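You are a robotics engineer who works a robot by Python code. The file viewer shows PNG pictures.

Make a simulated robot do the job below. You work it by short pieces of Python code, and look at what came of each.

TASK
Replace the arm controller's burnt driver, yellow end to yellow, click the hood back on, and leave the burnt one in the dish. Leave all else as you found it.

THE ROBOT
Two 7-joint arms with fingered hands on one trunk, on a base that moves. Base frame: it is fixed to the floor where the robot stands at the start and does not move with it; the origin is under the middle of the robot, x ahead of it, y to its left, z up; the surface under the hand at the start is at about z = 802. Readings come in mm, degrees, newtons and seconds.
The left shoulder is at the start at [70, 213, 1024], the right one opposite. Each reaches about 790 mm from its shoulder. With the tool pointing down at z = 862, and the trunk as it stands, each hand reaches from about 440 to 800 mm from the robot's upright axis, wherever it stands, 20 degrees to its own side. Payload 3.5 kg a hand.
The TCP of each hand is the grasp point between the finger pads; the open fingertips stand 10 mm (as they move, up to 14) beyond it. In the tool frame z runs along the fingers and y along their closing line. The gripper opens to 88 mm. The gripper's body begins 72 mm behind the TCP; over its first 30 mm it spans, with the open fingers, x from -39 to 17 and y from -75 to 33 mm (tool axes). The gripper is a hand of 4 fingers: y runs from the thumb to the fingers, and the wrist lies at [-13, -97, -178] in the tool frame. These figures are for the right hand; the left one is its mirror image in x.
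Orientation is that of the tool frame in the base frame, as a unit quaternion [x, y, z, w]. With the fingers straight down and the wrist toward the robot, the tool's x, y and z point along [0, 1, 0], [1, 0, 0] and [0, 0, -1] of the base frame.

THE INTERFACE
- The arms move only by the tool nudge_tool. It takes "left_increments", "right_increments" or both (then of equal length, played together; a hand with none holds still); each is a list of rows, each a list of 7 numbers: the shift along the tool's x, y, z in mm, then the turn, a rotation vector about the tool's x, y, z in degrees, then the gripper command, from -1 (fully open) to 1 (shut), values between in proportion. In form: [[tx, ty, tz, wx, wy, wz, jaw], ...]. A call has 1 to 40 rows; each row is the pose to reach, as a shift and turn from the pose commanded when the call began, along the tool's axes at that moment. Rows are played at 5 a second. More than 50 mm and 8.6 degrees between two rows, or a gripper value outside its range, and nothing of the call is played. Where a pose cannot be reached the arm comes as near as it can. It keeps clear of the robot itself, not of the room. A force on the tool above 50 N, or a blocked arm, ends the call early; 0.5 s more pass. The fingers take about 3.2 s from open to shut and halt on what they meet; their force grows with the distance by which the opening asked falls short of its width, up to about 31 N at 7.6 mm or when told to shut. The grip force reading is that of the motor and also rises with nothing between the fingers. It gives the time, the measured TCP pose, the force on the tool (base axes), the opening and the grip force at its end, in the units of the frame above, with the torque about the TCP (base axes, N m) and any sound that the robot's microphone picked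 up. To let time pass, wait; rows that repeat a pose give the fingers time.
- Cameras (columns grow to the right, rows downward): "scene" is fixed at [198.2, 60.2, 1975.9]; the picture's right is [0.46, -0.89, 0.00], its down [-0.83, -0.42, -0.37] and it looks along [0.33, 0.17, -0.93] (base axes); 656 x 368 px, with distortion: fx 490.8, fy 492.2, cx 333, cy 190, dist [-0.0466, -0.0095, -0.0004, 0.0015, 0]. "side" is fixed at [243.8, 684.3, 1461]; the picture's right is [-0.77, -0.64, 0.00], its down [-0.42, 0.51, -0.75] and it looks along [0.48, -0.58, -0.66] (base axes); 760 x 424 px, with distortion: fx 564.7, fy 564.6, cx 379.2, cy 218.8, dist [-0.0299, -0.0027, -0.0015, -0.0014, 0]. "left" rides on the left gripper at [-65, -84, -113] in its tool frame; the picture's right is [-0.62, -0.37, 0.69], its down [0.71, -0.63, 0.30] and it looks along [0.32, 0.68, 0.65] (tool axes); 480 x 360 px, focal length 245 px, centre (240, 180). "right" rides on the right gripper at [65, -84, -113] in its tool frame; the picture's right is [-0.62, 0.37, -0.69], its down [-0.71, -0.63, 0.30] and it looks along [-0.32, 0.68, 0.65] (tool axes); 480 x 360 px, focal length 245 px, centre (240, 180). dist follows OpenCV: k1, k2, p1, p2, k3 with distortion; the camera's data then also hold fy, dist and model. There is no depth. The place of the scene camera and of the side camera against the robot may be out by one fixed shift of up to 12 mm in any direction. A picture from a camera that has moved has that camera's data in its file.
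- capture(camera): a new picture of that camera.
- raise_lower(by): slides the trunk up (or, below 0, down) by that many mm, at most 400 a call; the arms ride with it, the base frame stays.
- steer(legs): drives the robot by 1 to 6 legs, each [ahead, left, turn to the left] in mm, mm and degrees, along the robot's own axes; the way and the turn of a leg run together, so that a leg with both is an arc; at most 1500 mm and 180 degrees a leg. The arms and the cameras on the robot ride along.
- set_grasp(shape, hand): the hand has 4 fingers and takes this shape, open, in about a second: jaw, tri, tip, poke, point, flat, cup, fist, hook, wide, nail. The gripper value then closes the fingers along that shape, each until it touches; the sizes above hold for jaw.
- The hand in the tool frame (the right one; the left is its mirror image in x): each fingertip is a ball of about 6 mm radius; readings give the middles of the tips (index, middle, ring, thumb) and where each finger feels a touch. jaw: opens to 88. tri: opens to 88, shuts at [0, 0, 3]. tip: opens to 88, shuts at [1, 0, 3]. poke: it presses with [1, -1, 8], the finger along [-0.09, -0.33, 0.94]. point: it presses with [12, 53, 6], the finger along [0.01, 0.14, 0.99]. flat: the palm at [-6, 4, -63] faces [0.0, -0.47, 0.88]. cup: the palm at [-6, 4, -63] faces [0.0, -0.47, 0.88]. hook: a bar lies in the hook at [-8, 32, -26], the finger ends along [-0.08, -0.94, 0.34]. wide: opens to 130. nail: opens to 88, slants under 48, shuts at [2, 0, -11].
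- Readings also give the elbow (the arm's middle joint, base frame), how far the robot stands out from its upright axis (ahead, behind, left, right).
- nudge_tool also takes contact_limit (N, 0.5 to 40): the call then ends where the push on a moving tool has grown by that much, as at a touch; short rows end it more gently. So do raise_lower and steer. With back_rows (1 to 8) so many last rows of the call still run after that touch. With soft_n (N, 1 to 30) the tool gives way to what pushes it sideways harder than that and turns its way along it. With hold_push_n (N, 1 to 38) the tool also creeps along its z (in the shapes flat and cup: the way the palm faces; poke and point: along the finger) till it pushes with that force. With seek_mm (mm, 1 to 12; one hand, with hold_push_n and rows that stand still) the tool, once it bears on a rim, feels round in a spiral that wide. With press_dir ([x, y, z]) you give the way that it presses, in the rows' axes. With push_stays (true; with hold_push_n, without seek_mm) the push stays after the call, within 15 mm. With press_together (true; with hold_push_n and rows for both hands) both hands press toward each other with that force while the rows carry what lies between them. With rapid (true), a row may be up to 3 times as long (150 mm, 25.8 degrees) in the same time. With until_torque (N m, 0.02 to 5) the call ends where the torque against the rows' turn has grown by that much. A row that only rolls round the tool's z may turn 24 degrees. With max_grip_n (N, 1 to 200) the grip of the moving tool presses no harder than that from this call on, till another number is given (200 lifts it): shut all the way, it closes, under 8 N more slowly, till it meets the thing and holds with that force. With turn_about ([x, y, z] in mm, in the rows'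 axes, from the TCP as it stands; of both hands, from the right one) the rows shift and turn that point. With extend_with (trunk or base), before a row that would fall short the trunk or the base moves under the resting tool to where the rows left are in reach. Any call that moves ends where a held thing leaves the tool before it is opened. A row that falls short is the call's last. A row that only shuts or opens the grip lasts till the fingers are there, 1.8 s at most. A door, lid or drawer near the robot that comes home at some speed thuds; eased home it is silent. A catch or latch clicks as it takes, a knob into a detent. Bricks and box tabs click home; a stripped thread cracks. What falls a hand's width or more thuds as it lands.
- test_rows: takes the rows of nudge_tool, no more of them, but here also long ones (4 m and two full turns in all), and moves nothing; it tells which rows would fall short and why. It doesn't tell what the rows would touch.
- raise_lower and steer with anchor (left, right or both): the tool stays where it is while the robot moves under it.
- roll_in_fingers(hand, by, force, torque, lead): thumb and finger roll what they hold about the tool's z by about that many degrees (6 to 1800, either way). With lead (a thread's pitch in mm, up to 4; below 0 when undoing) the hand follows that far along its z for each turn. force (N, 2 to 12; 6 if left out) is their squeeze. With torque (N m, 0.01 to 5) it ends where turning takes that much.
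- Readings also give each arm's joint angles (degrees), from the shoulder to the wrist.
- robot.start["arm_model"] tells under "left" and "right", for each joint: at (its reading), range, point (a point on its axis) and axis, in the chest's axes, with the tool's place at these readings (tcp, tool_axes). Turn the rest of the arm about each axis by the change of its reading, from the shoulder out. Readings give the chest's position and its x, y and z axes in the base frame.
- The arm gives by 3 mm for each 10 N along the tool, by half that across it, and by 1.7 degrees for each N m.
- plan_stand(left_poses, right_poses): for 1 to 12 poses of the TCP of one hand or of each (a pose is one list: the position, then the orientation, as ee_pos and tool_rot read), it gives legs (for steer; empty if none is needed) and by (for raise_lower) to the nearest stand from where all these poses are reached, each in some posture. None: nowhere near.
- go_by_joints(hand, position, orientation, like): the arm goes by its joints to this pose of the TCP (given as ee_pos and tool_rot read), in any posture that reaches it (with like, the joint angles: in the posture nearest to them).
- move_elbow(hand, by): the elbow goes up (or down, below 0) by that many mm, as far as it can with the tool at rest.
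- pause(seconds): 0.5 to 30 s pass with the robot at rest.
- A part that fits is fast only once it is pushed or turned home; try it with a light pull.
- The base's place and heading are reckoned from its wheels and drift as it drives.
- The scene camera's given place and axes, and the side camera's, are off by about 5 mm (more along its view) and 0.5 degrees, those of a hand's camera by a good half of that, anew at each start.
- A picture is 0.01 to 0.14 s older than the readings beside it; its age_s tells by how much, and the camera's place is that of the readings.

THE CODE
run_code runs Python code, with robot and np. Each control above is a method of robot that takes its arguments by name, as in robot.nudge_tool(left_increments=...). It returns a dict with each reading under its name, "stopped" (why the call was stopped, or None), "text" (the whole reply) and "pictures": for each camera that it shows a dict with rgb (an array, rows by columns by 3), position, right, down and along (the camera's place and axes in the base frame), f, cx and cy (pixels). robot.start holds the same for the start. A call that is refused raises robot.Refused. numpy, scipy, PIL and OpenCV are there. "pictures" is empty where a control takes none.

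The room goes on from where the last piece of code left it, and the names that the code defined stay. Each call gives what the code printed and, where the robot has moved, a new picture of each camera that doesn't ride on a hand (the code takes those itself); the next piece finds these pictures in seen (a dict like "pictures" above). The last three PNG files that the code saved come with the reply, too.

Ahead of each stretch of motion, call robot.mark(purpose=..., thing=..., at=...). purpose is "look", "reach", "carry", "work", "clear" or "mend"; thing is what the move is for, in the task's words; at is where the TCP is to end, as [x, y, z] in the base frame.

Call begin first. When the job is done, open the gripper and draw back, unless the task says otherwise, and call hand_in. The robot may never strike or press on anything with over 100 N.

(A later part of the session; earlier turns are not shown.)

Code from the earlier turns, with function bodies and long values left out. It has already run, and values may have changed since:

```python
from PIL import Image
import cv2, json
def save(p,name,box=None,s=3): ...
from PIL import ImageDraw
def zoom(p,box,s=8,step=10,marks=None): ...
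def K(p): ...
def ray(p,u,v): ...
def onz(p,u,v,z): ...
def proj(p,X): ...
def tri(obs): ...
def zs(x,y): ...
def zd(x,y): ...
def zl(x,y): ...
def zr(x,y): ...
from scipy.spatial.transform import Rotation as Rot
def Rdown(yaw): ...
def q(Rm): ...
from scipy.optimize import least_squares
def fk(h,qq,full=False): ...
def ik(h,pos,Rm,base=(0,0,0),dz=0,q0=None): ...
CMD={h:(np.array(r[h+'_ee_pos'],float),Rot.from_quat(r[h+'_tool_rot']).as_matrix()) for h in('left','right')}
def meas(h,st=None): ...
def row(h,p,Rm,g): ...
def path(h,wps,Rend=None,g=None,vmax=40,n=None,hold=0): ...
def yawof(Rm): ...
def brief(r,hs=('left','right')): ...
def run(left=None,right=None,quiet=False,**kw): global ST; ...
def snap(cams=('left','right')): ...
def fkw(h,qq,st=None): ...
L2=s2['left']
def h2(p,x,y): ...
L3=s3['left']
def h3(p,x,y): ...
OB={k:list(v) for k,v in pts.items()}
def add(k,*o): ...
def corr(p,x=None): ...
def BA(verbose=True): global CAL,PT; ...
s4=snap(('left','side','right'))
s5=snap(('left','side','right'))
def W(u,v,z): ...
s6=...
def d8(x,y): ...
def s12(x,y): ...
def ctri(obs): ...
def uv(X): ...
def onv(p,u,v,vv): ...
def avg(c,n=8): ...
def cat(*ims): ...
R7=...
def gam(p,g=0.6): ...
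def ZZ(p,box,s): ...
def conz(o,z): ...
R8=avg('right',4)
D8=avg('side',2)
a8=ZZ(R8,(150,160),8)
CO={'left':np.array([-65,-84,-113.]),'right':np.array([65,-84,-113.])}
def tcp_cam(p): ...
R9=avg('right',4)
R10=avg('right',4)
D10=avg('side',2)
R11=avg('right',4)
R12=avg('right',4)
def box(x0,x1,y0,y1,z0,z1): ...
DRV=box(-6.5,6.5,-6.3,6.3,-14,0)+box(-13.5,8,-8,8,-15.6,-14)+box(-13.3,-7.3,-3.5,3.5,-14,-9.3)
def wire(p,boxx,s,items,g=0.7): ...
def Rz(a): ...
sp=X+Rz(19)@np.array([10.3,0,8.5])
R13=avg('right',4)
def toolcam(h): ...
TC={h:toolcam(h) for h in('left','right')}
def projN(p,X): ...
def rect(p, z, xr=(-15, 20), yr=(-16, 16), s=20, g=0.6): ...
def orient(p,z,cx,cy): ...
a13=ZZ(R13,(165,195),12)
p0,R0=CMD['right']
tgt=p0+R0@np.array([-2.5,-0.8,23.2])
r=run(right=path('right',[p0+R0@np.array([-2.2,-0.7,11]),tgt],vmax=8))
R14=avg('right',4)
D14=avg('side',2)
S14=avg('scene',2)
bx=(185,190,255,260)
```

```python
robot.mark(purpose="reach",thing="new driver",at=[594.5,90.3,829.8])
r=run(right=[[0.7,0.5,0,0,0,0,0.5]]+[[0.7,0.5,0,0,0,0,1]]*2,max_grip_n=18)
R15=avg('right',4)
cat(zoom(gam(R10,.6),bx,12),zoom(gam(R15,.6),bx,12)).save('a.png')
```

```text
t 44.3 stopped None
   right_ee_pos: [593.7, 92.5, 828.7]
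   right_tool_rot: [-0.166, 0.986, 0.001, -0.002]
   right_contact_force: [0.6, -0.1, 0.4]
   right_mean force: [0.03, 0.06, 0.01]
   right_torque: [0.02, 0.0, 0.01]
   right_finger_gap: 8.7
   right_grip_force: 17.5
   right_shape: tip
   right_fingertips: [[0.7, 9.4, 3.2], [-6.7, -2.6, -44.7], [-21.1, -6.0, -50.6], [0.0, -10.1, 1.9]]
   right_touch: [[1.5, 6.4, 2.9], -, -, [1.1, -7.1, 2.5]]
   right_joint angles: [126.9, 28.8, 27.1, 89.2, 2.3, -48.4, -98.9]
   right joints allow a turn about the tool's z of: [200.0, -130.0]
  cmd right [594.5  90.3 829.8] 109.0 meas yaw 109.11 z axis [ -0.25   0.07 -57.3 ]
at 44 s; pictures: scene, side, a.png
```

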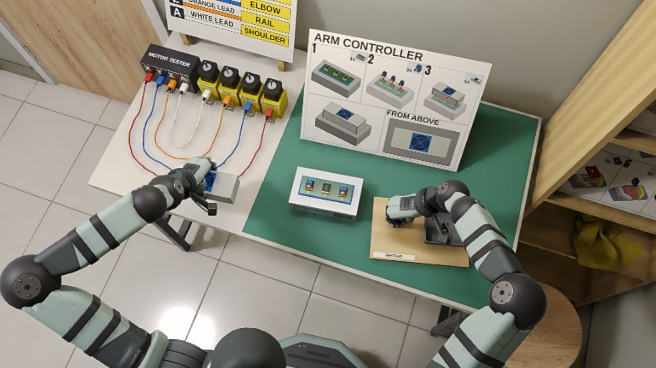

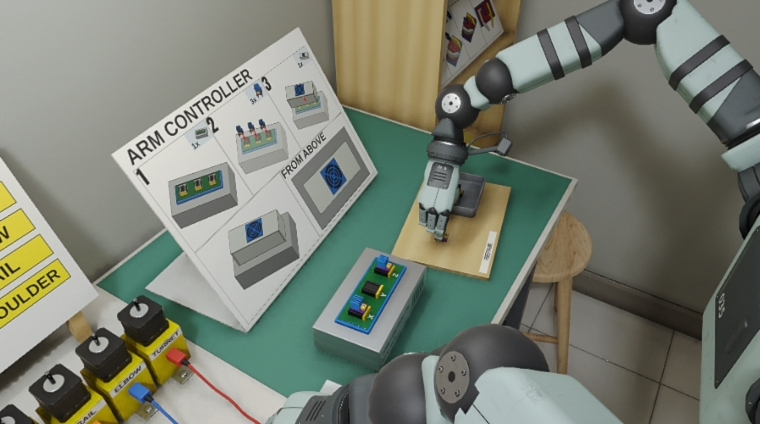

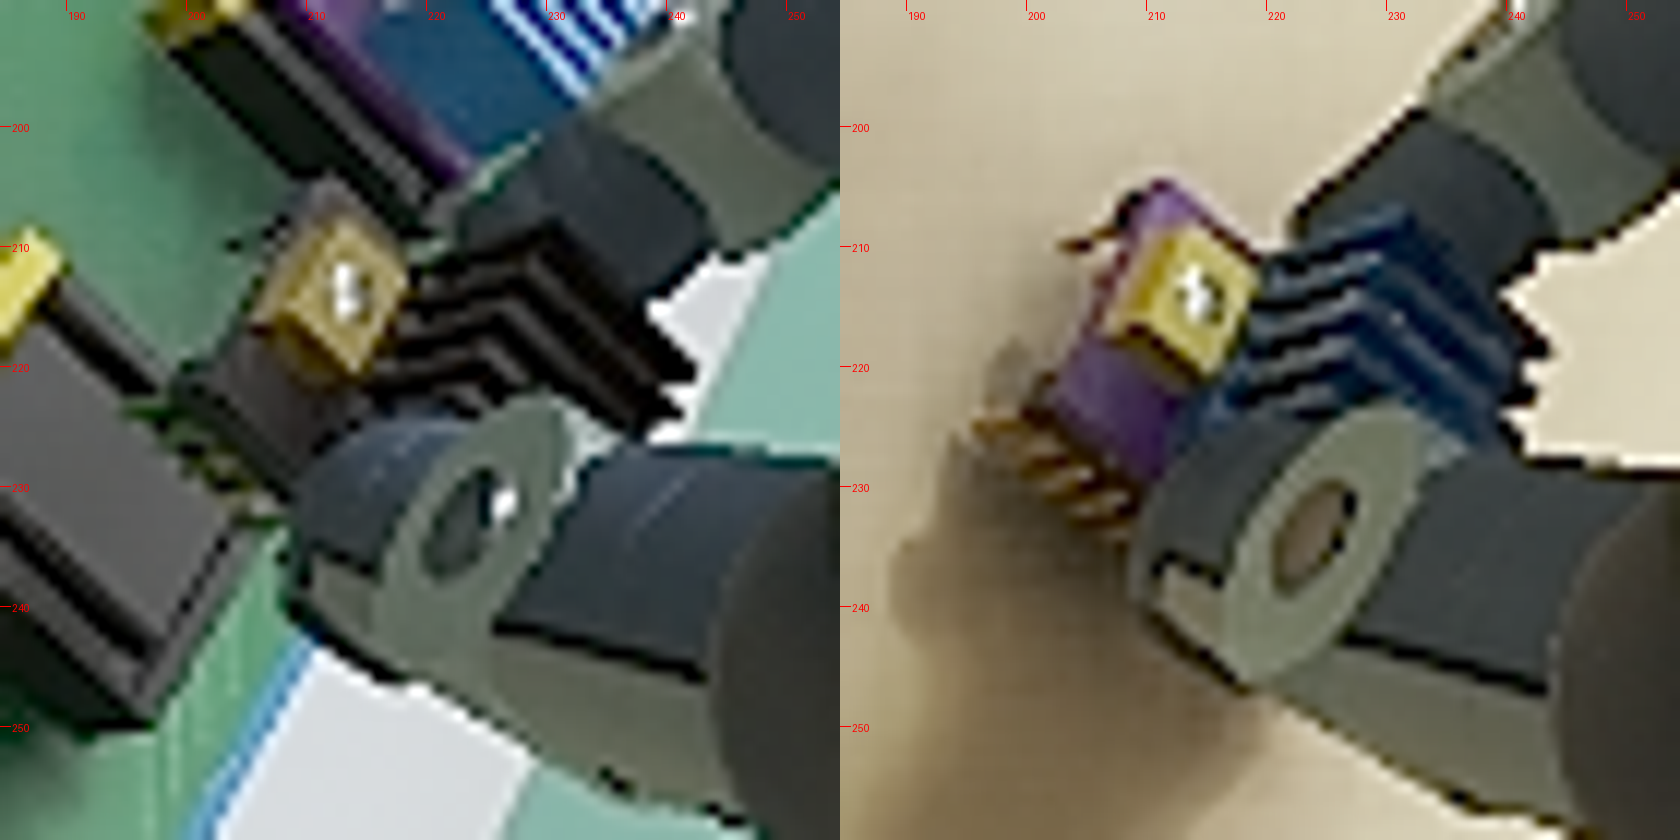

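```python
p0=CMD['right'][0];tgt=np.array([583.9,279.6,902.8])
rows=path('right',[p0+[0,1,22],[596,125,895],[595,215,919],[585,275,914],tgt],Rdown(105.25),vmax=32)
t=robot.test_rows(right_increments=rows);print(len(rows),t['text'])
assert 'short' not in t['text']
robot.mark(purpose="carry",thing="new driver",at=[float(v) for v in tgt])
r=run(right=rows)
R16=avg('right',4);D16=avg('side',2)
bx2=(155,165,250,260)
cat(zoom(gam(R10,.6),bx2,10),zoom(gam(R16,.6),bx2,10)).save('a.png')
cat(zoom(D10,(340,240,410,320),10),zoom(D16,(340,240,410,320),10)).save('b.png')
def shift(pa,pb,c,w=8,init=(0,0)):
    A=cv2.cvtColor(np.array(pa['rgb']).astype(np.uint8),cv2.COLOR_RGB2GRAY);B=cv2.cvtColor(np.array(pb['rgb']).astype(np.uint8),cv2.COLOR_RGB2GRAY)
    k=8;m=6
    T=cv2.resize(cv2.getRectSubPix(A,(2*w+1,2*w+1),(float(c[0]),float(c[1])),patchType=cv2.CV_32F),None,fx=k,fy=k,interpolation=cv2.INTER_CUBIC)
    I=cv2.resize(cv2.getRectSubPix(B,(2*(w+m)+1,2*(w+m)+1),(float(c[0]+init[0]),float(c[1]+init[1])),patchType=cv2.CV_32F),None,fx=k,fy=k,interpolation=cv2.INTER_CUBIC)
    M=cv2.matchTemplate(I,T,cv2.TM_CCOEFF_NORMED);_,mx,_,l=cv2.minMaxLoc(M)
    return np.array(l)/k-m+init,round(mx,2)
FE=[((197,180),856),((170,217),856),((133,265),856),((217,183),874),((157,273),874),((188,211),866),((175,230),866),((153,258),866)]
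for c,z in FE:
    s_,m_=shift(R10,R16,c,6);print(c,s_,m_,onz(TC['right'],*(c+s_),902.5-z)-onz(TC['right'],*c,902.5-z))
print('pot',shift(R10,R16,(213,214),5),shift(R15,R16,(213,214),5),R16['position']-R10['position'])
```

```text
13 every row is in reach
right fingertips at the last pose, as now bent (base frame): [[580.0, 288.0, 898.0], [590.0, 279.0, 946.0], [605.0, 279.0, 952.0], [586.0, 270.0, 899.0]]
t 47.6 stopped None
   right_ee_pos: [582.3, 281.1, 901.2]
   right_tool_rot: [-0.135, 0.991, 0.0, -0.002]
   right_contact_force: [0.4, 0.7, 0.3]
   right_torque: [0.0, -0.02, -0.01]
   right_finger_gap: 7.7
   right_grip_force: 17.9
   right_shape: tip
   right_fingertips: [[0.7, 9.4, 3.2], [-7.5, -1.6, -49.7], [-21.6, -4.8, -55.0], [0.0, -10.1, 1.9]]
   right_touch: [[1.0, 6.6, 3.1], -, -, [0.2, -6.7, 1.5]]
   right_joint angles: [122.0, 6.5, 46.0, 69.3, 9.2, -49.8, -78.9]
   right joints allow a turn about the tool's z of: [110.0, -40.0]
  cmd right [583.9 279.6 902.8] 105.25 meas yaw 105.51 z axis [ -0.23  -0.03 -57.3 ]
(197, 180) [1.38 2.38] 0.85 [-2.24 -0.71  0.  ]
(170, 217) [1.12 3.  ] 0.97 [-2.06 -1.16  0.  ]
(133, 265) [0.5  3.88] 0.93 [-1.75 -1.56  0.  ]
(217, 183) [1.62 2.5 ] 0.93 [-2.4  -0.55  0.  ]
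(157, 273) [0.75 4.25] 0.93 [-1.86 -1.56 -0.  ]
(188, 211) [1.25 2.88] 0.97 [-2.09 -1.02  0.  ]
(175, 230) [1.12 3.38] 0.98 [-2.08 -1.29  0.  ]
(153, 258) [0.75 3.88] 0.97 [-1.86 -1.51  0.  ]
pot (array([ 1.  , -0.12]), 0.92) (array([ 0.12, -0.38]), 0.88) [-1.9  2.6 -0.7]
at 48 s; pictures: scene, side, a.png, b.png
```

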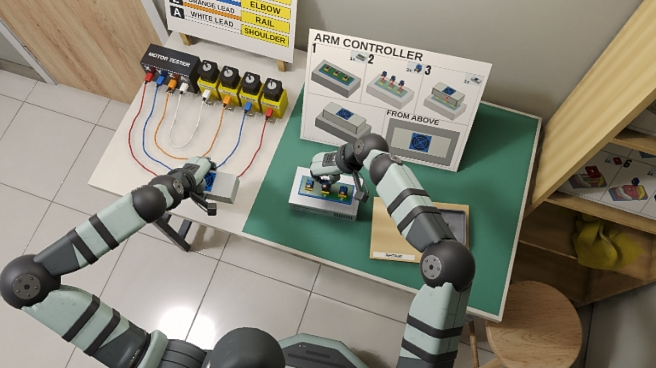

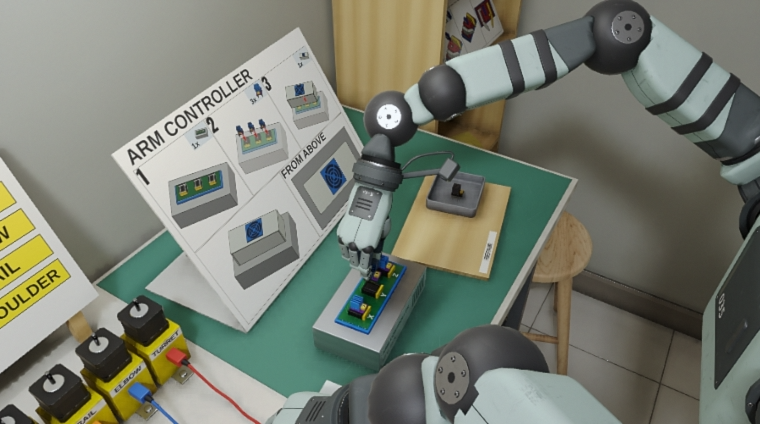

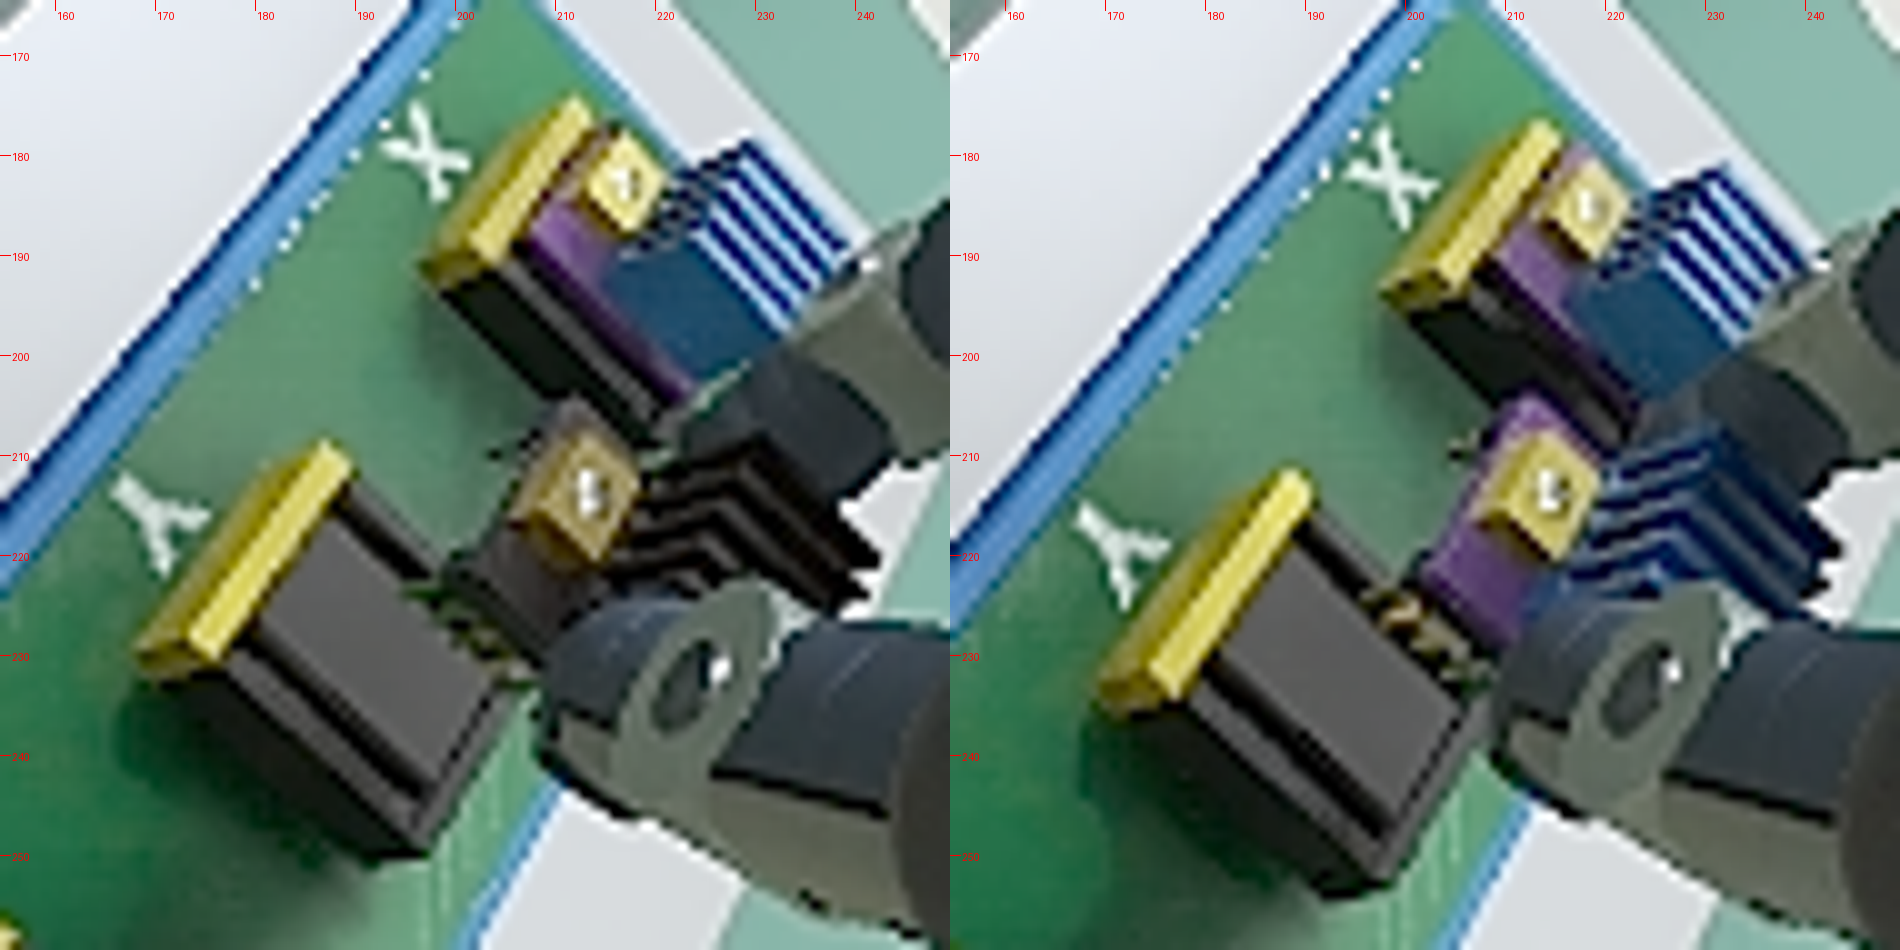

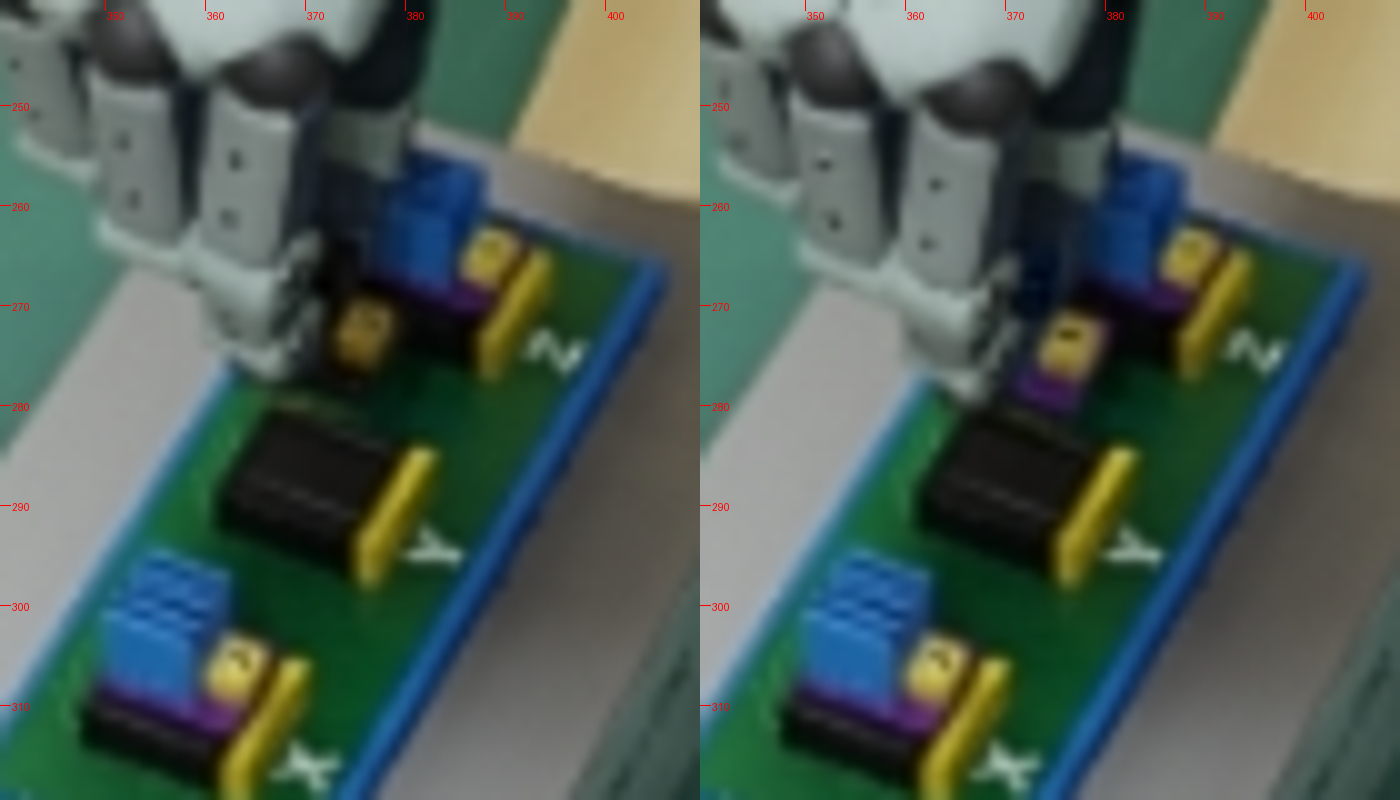

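```python
from scipy.ndimage import map_coordinates, gaussian_filter
def gray(p,s=0.8): return gaussian_filter(np.array(p['rgb'],float).mean(2),s)
def register(pa,pb,feats,x0=None,w=7,verbose=False):
    # pose of tool b in the frame of tool a; feats = [(u,v,z_world)] in picture a
    h=pa['cam'];C=TC[h];a,Ra_=meas(h,pa['st']);b,Rb=meas(h,pb['st'])
    if x0 is None: x0=np.r_[Ra_.T@(b-a),Rot.from_matrix(Ra_.T@Rb).as_rotvec(degrees=True)]
    xr=np.r_[Ra_.T@(b-a),Rot.from_matrix(Ra_.T@Rb).as_rotvec(degrees=True)]
    x=x0
    for sg in(2,0.9):
        A=gray(pa,sg);B=gray(pb,sg);Fs=[]
        for u,v,z in feats:
            uu,vv=np.meshgrid(np.arange(-w,w+1)+u,np.arange(-w,w+1)+v);uu=uu.ravel();vv=vv.ravel()
            d=np.outer((uu-240)/245,C['right'])+np.outer((vv-180)/245,C['down'])+C['along']
            X=C['position']+d*((a[2]-z-C['position'][2])/d[:,2])[:,None]
            T=map_coordinates(A,[vv,uu],order=1);Fs.append((X,(T-T.mean())/T.std()))
        def f(x):
            Rm=Rot.from_rotvec(x[3:],degrees=True).as_matrix();res=[]
            for X,T in Fs:
                m=projN(C,(X-x[:3])@Rm);I=map_coordinates(B,[m[:,1],m[:,0]],order=1,mode='nearest')
                res.append((I-I.mean())/(I.std()+1e-6)-T)
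            return np.r_[np.concatenate(res),(x[3:]-xr[3:])*2]
        r=least_squares(f,x,loss='soft_l1',f_scale=0.3,diff_step=None,jac='3-point');x=r.x
    if verbose: print('rms',np.sqrt((r.fun[:-3].reshape(len(feats),-1)**2).mean(1)),'readings',xr)
    return x
c9=corr(R9)
F9=[(215,172,857),(189,210,857),(150,263,857),(237,174,874),(179,272,874),(230,166,867),(174,254,867),(155,284,867),(219,183,867)]
for k in['rim_nearL','rim_nearR','rim_farR','base_top_nearL','base_top_nearR']:
    u,v=proj(c9,PT[k]);F9.append((round(u),round(v),PT[k][2]))
u,v=proj(c9,conz(h3(R7,483,212),805));F9.append((round(u),round(v),805))
zoom(R9,(0,0,480,360),3,step=50,marks=F9).save('a.png')
for p in(R8,R10,R16): print(register(R9,p,F9,verbose=True))
```

```text
rms [0.15 0.13 0.1  0.11 0.14 0.08 0.2  0.05 0.11 0.07 0.05 0.07 0.08 0.06
 0.06] readings [ 0.18  0.46 -0.1   0.   -0.   -0.11]
[ 0.18  0.12 -0.1   0.03  0.03 -0.03]
rms [0.21 0.26 0.21 0.52 0.2  0.47 0.21 0.11 0.27 0.17 0.21 0.1  0.09 0.21
 0.08] readings [ -0.64  -1.47 -24.9   -0.1   -0.13   0.  ]
[ -0.37  -0.44 -24.2   -0.12  -0.17   0.02]
rms [0.22 0.19 0.17 0.45 0.22 0.44 0.24 0.13 0.22 0.14 0.17 0.07 0.09 0.16
 0.06] readings [  0.63   1.47 -23.4   -0.14   0.21  -0.34]
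[  1.     1.72 -22.6   -0.01   0.06  -0.31]
at 48 s; pictures: a.png
```

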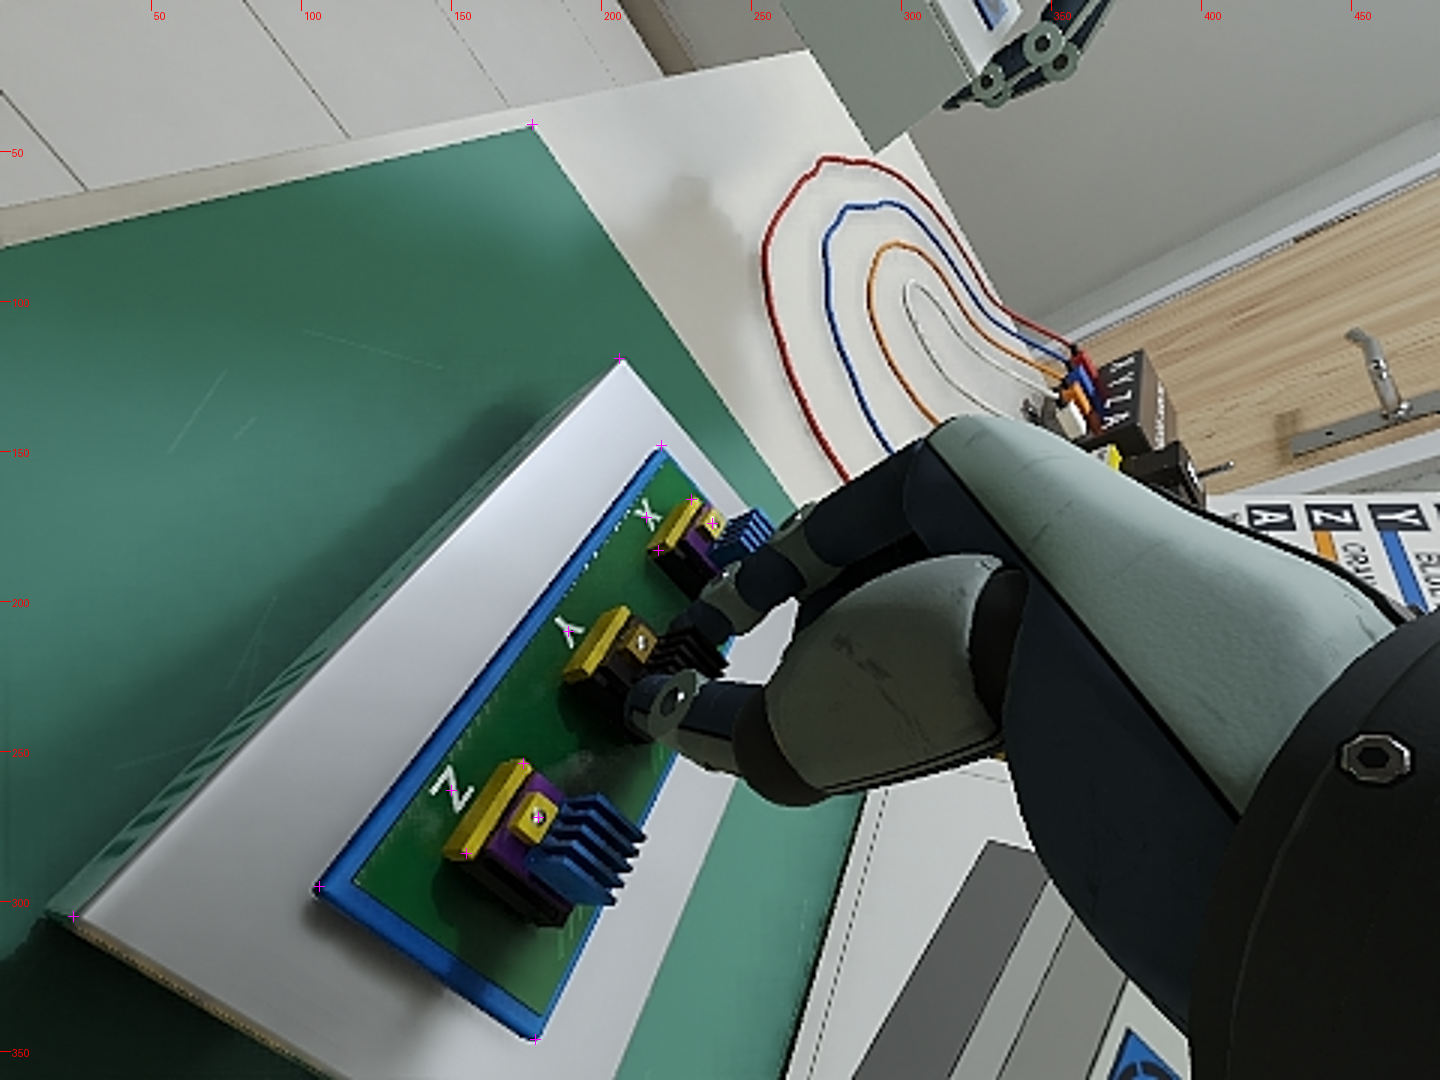

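```python
p0,R0=CMD['right'];tgt=p0+R0@np.array([-1.1,-1.9,13.6])
robot.mark(purpose="carry",thing="new driver",at=[float(v) for v in tgt])
r=run(right=[[-0.4,-0.7,3,0,0,0.1,1],[-0.9,-1.5,7.5,0,0,0.2,1],[-1.1,-1.9,11.5,0,0,0.3,1],[-1.1,-1.9,13.6,0,0,0.3,1]])
R17=avg('right',4)
x17=register(R9,R17,F9,verbose=True);print(x17,shift(R10,R17,(213,214),5))
cat(zoom(gam(R9,.6),bx2,10),zoom(gam(R17,.6),bx2,10)).save('a.png')
```

```text
t 49.5 stopped None
   right_ee_pos: [583.9, 278.2, 888.1]
   right_tool_rot: [-0.135, 0.991, 0.0, -0.002]
   right_contact_force: [0.3, -0.5, 0.0]
   right_torque: [-0.04, 0.02, -0.04]
   right_finger_gap: 7.7
   right_grip_force: 18.1
   right_shape: tip
   right_fingertips: [[0.7, 9.4, 3.2], [-7.5, -1.6, -49.7], [-21.6, -4.8, -55.0], [1.0, -11.1, 2.2]]
   right_touch: [[0.8, 6.6, 2.6], -, -, [0.8, -5.5, 1.8]]
   right_joint angles: [120.9, 6.8, 45.3, 69.8, 8.7, -48.6, -79.6]
   right joints allow a turn about the tool's z of: [110.0, -40.0]
  cmd right [585.46 278.06 889.2 ] 104.95 meas yaw 105.51 z axis [ -0.23  -0.03 -57.3 ]
rms [0.2  0.12 0.13 0.17 0.19 0.21 0.18 0.12 0.15 0.08 0.11 0.1  0.06 0.22
 0.06] readings [ -0.16  -1.72 -10.3   -0.14   0.21  -0.34]
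[ 0.17 -1.4  -9.47 -0.05  0.12 -0.3 ] (array([ 1.38, -2.25]), 0.82)
at 49 s; pictures: scene, side, a.png
```

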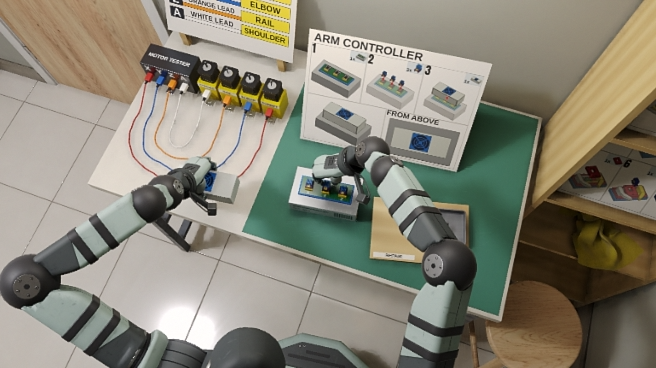

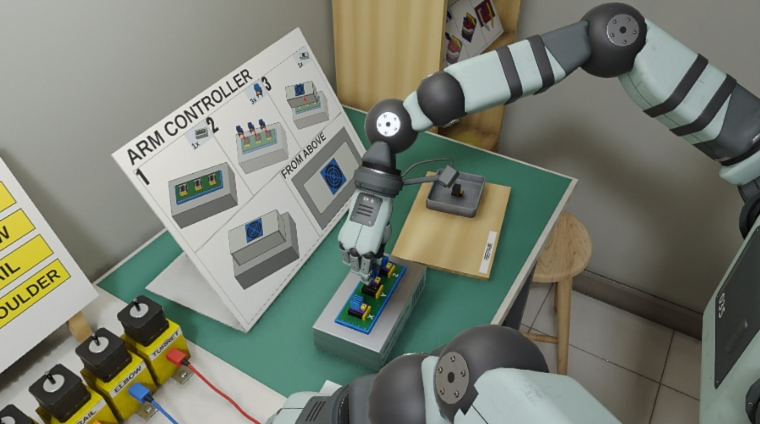

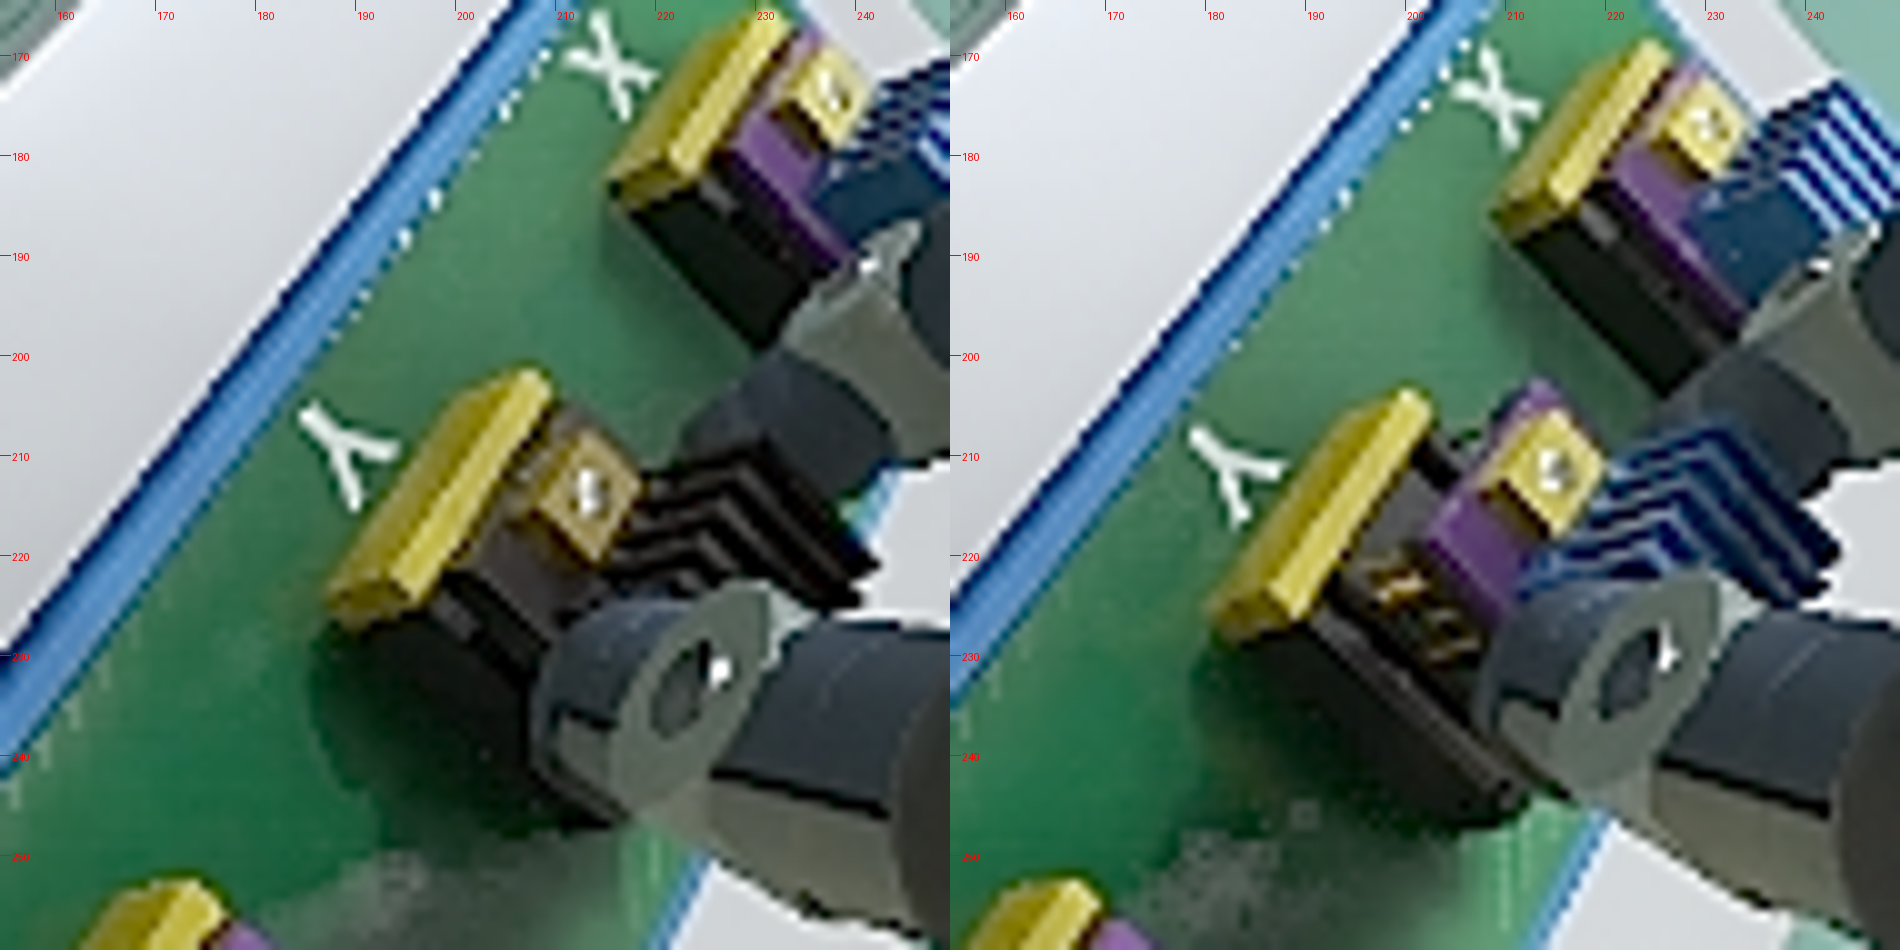

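```python
bx3=(190,196,250,246)
def vcat(*ims):
    im=Image.new('RGB',(max(i.width for i in ims),sum(i.height for i in ims)));y=0
    for i in ims: im.paste(i,(0,y));y+=i.height
    return im
vcat(cat(zoom(gam(R10,.5),bx3,15),zoom(gam(R15,.5),bx3,15)),cat(zoom(gam(R16,.5),bx3,15),zoom(gam(R17,.5),bx3,15))).save('a.png')
cat(rect(R10,-4.5)[0],rect(R16,-4.5)[0],rect(R17,-4.5)[0]).save('b.png')
D17=avg('side',4);S17=avg('scene',4)
cat(zoom(gam(D16,.7),(350,255,395,305),14),zoom(gam(D17,.7),(350,255,395,305),14),zoom(gam(S17,.7),(305,165,350,205),14)).save('c.png')
```

```text
at 49 s; pictures: a.png, b.png, c.png
```

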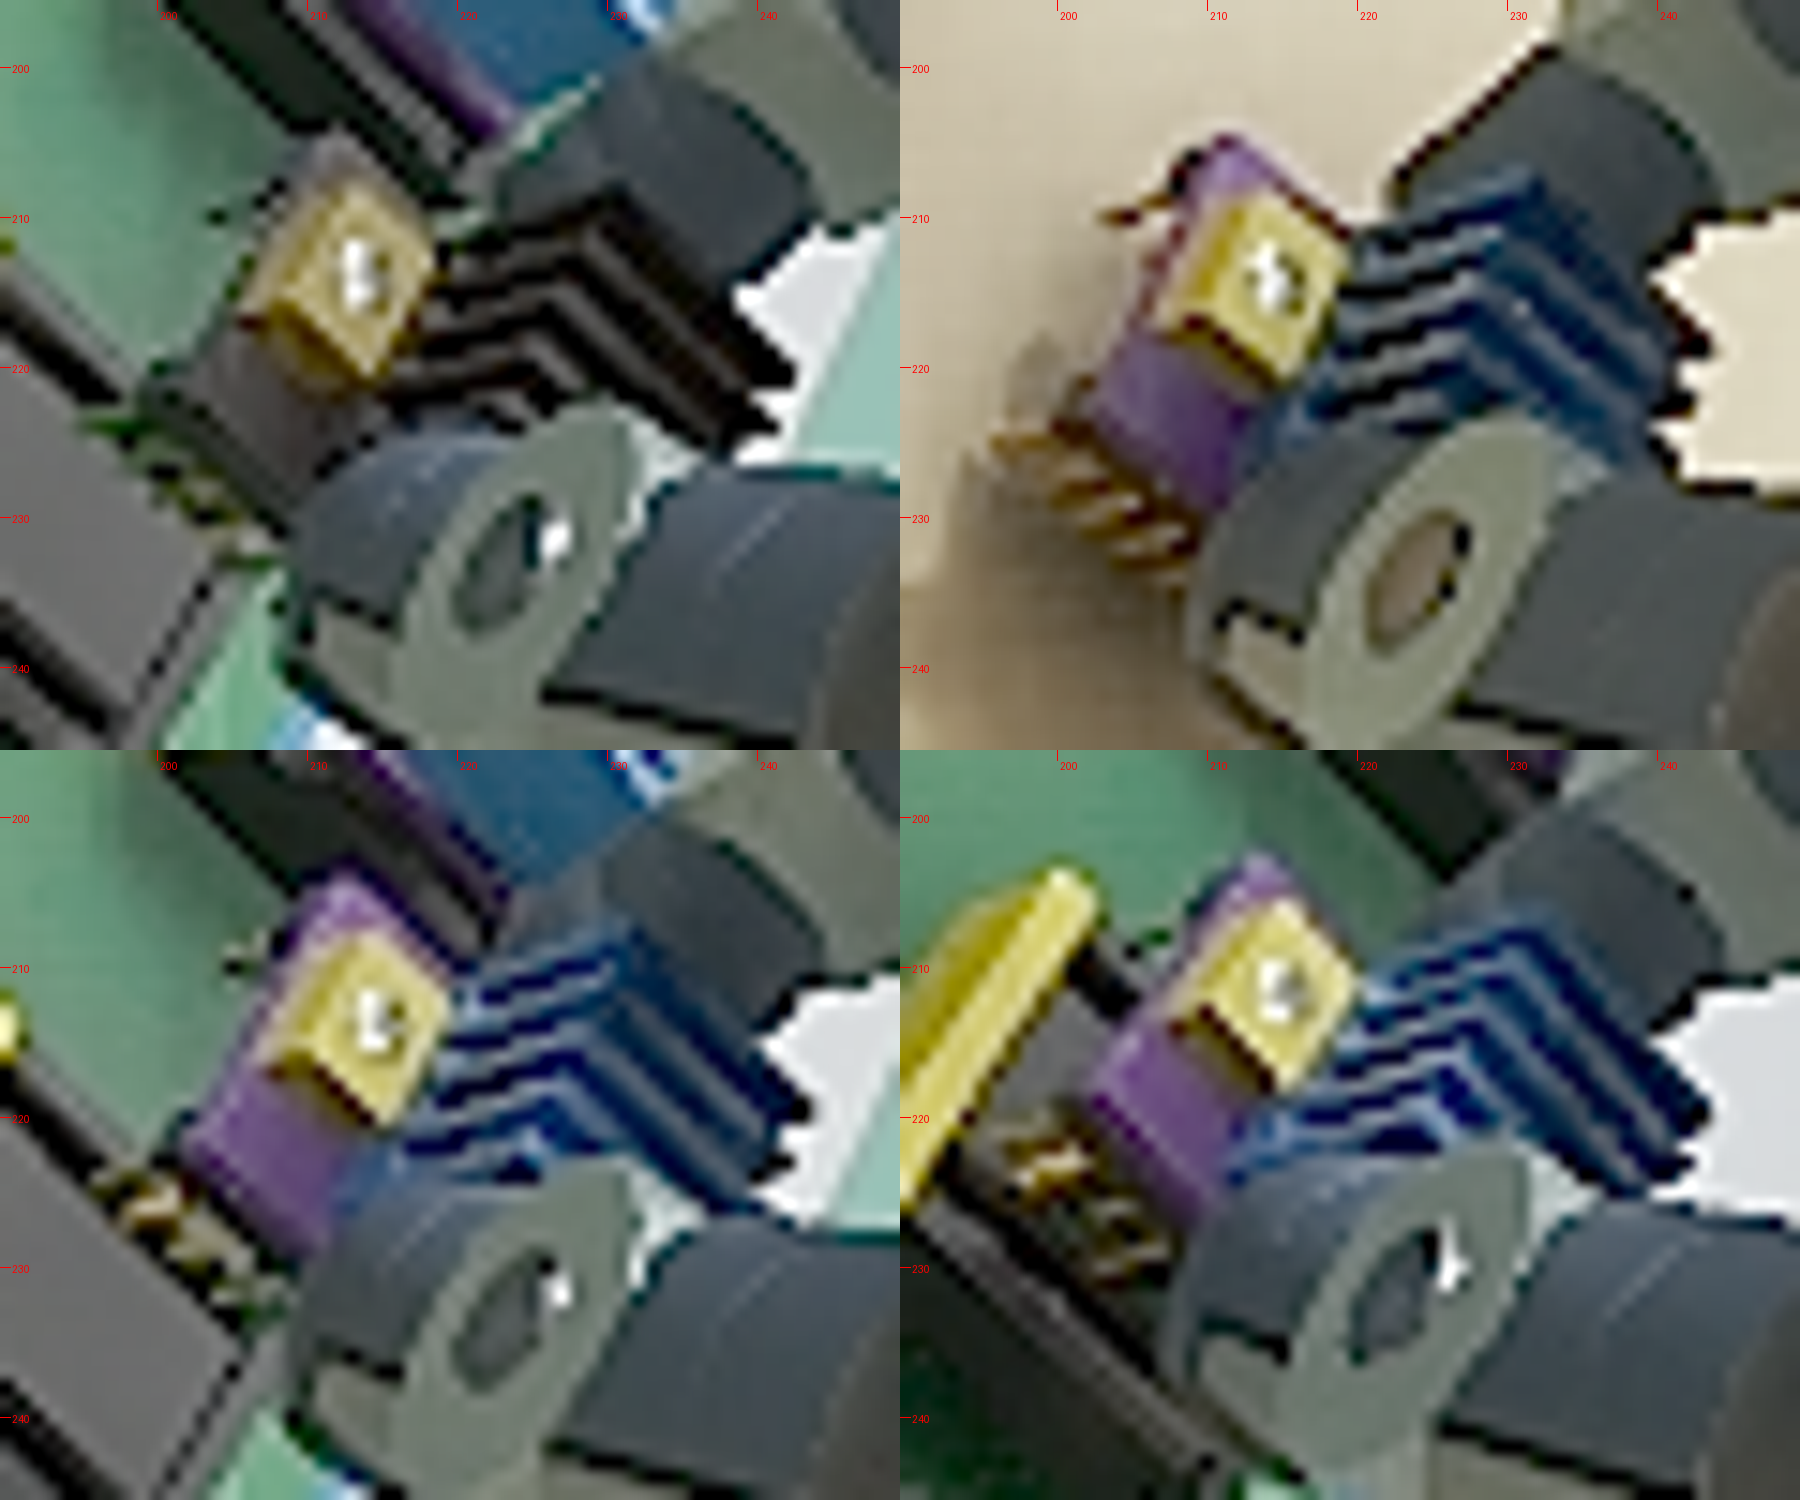

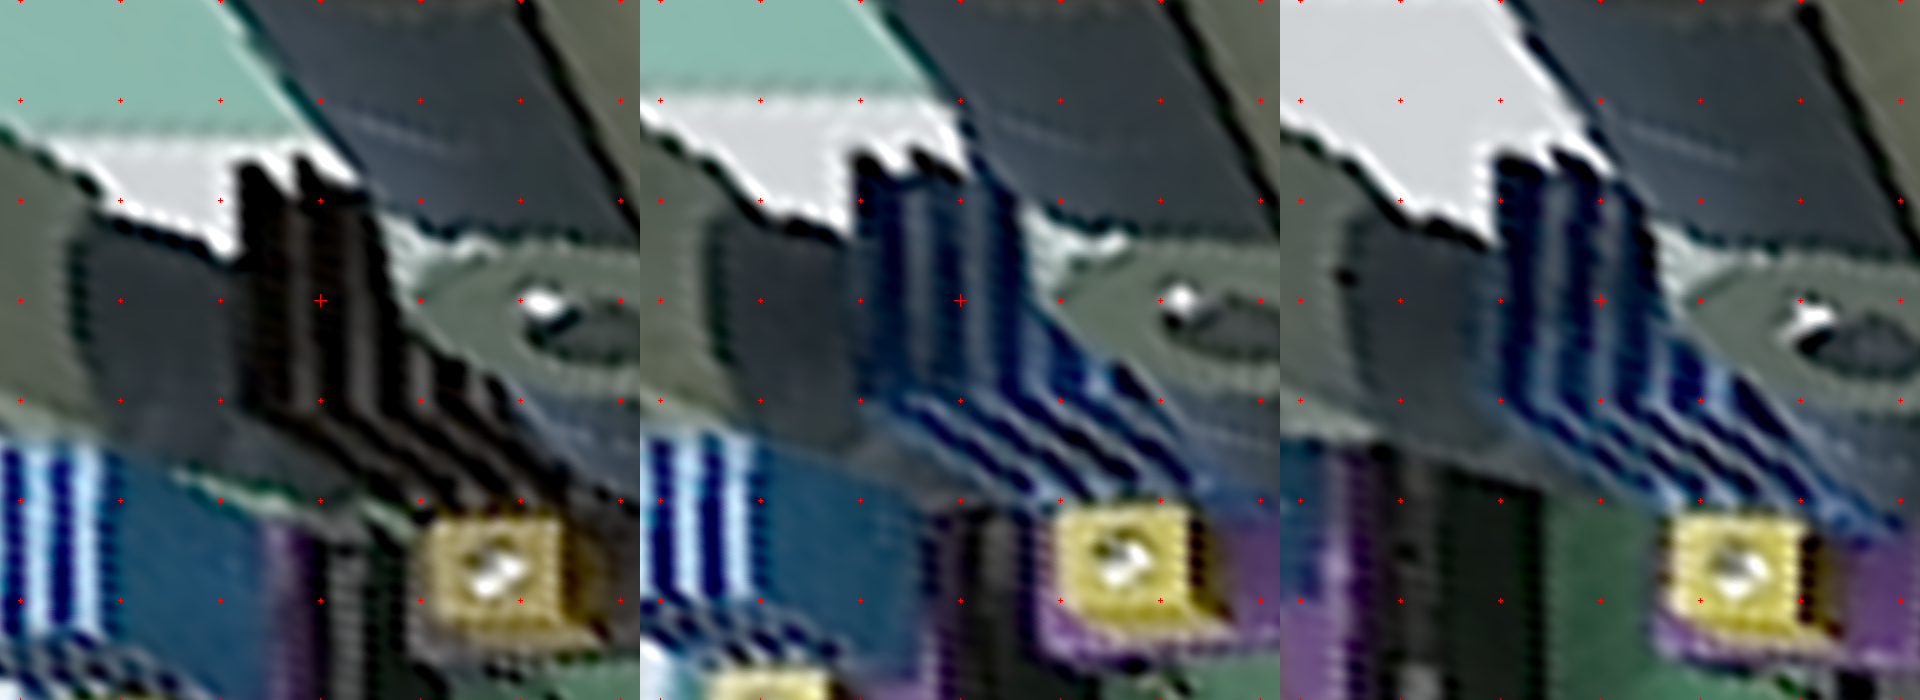

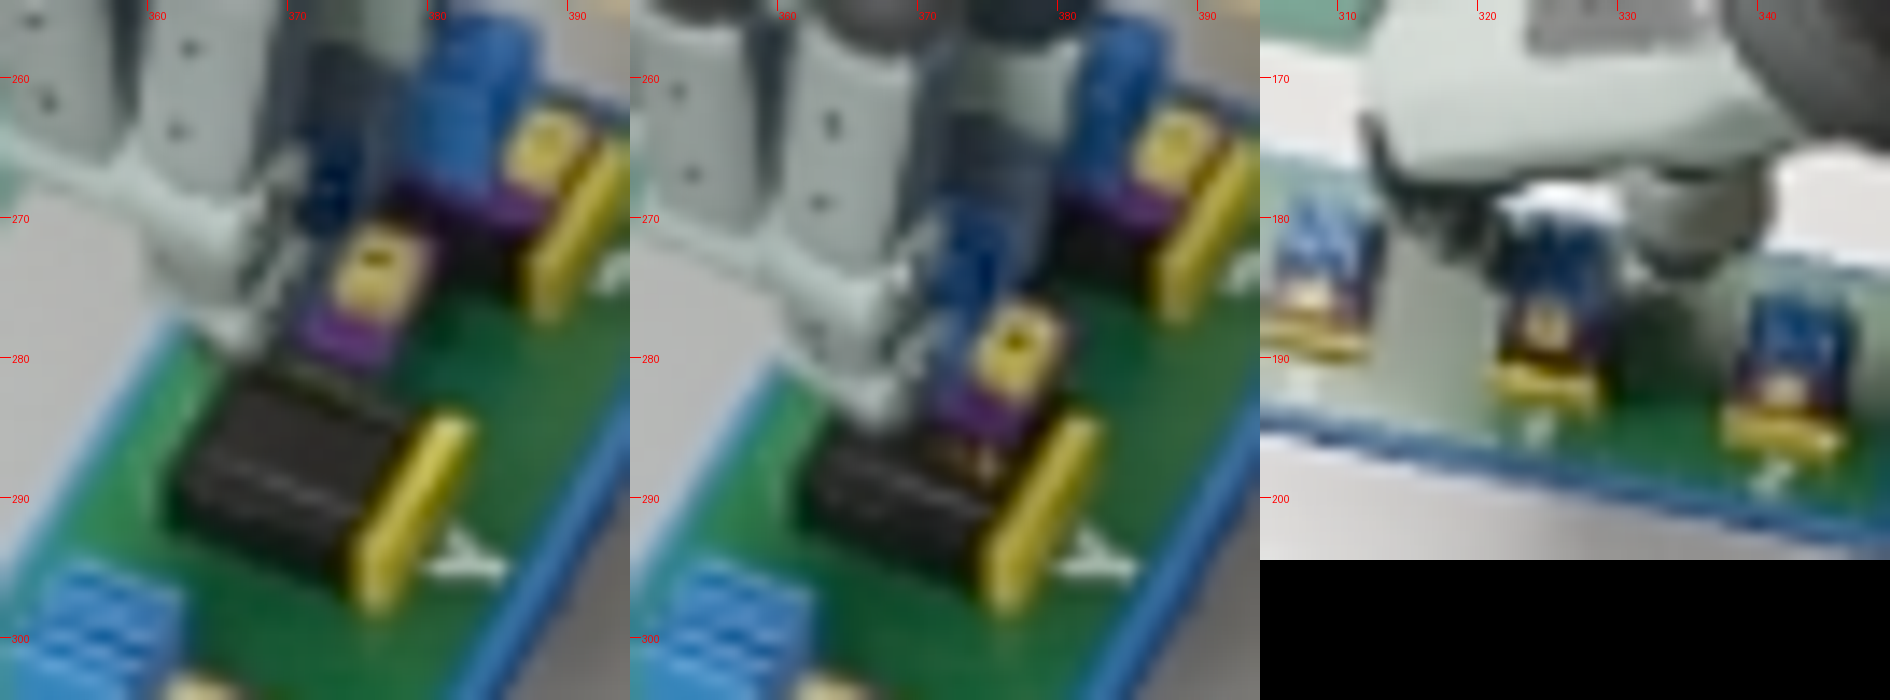

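```python
p0,R0=CMD['right'];tgt=p0+R0@np.array([-0.3,0.2,3.2])
robot.mark(purpose="carry",thing="new driver",at=[float(v) for v in tgt])
r=run(right=[[-0.15,0.1,1.4,0,0,-1.7,1],[-0.3,0.2,3.2,0,0,-3,1]])
R18=avg('right',4)
x18=register(R9,R18,F9,verbose=True);print(x18,shift(R10,R18,(213,214),5))
cat(zoom(gam(R9,.5),(175,190,250,255),12),zoom(gam(R18,.5),(175,190,250,255),12)).save('a.png')
cat(rect(R10,-4.5)[0],rect(R17,-4.5)[0],rect(R18,-4.5)[0]).save('b.png')
```

```text
t 50.3 stopped None
   right_ee_pos: [584.4, 278.1, 884.2]
   right_tool_rot: [-0.157, 0.988, -0.002, -0.003]
   right_contact_force: [0.1, 0.4, 0.2]
   right_torque: [-0.06, -0.01, -0.01]
   right_finger_gap: 7.7
   right_grip_force: 18.0
   right_shape: tip
   right_fingertips: [[0.7, 9.4, 3.2], [-7.5, -1.6, -49.7], [-21.6, -4.8, -55.0], [0.3, -9.0, 2.7]]
   right_touch: [[1.3, 7.4, 2.5], -, -, [0.2, -5.7, 2.2]]
   right_joint angles: [119.8, 5.9, 44.7, 67.9, 7.6, -50.9, -81.3]
   right joints allow a turn about the tool's z of: [120.0, -40.0]
  cmd right [585.7  278.33 886.  ] 107.95 meas yaw 108.06 z axis [ -0.3   -0.28 -57.3 ]
rms [0.19 0.16 0.13 0.13 0.19 0.15 0.2  0.11 0.12 0.11 0.17 0.12 0.06 0.35
 0.09] readings [-0.61 -1.94 -6.4   0.07  0.35 -2.88]
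[-0.25 -1.14 -5.43  0.09  0.25 -2.79] (array([ 1.5 , -0.62]), 0.86)
at 50 s; pictures: scene, side, a.png, b.png
```

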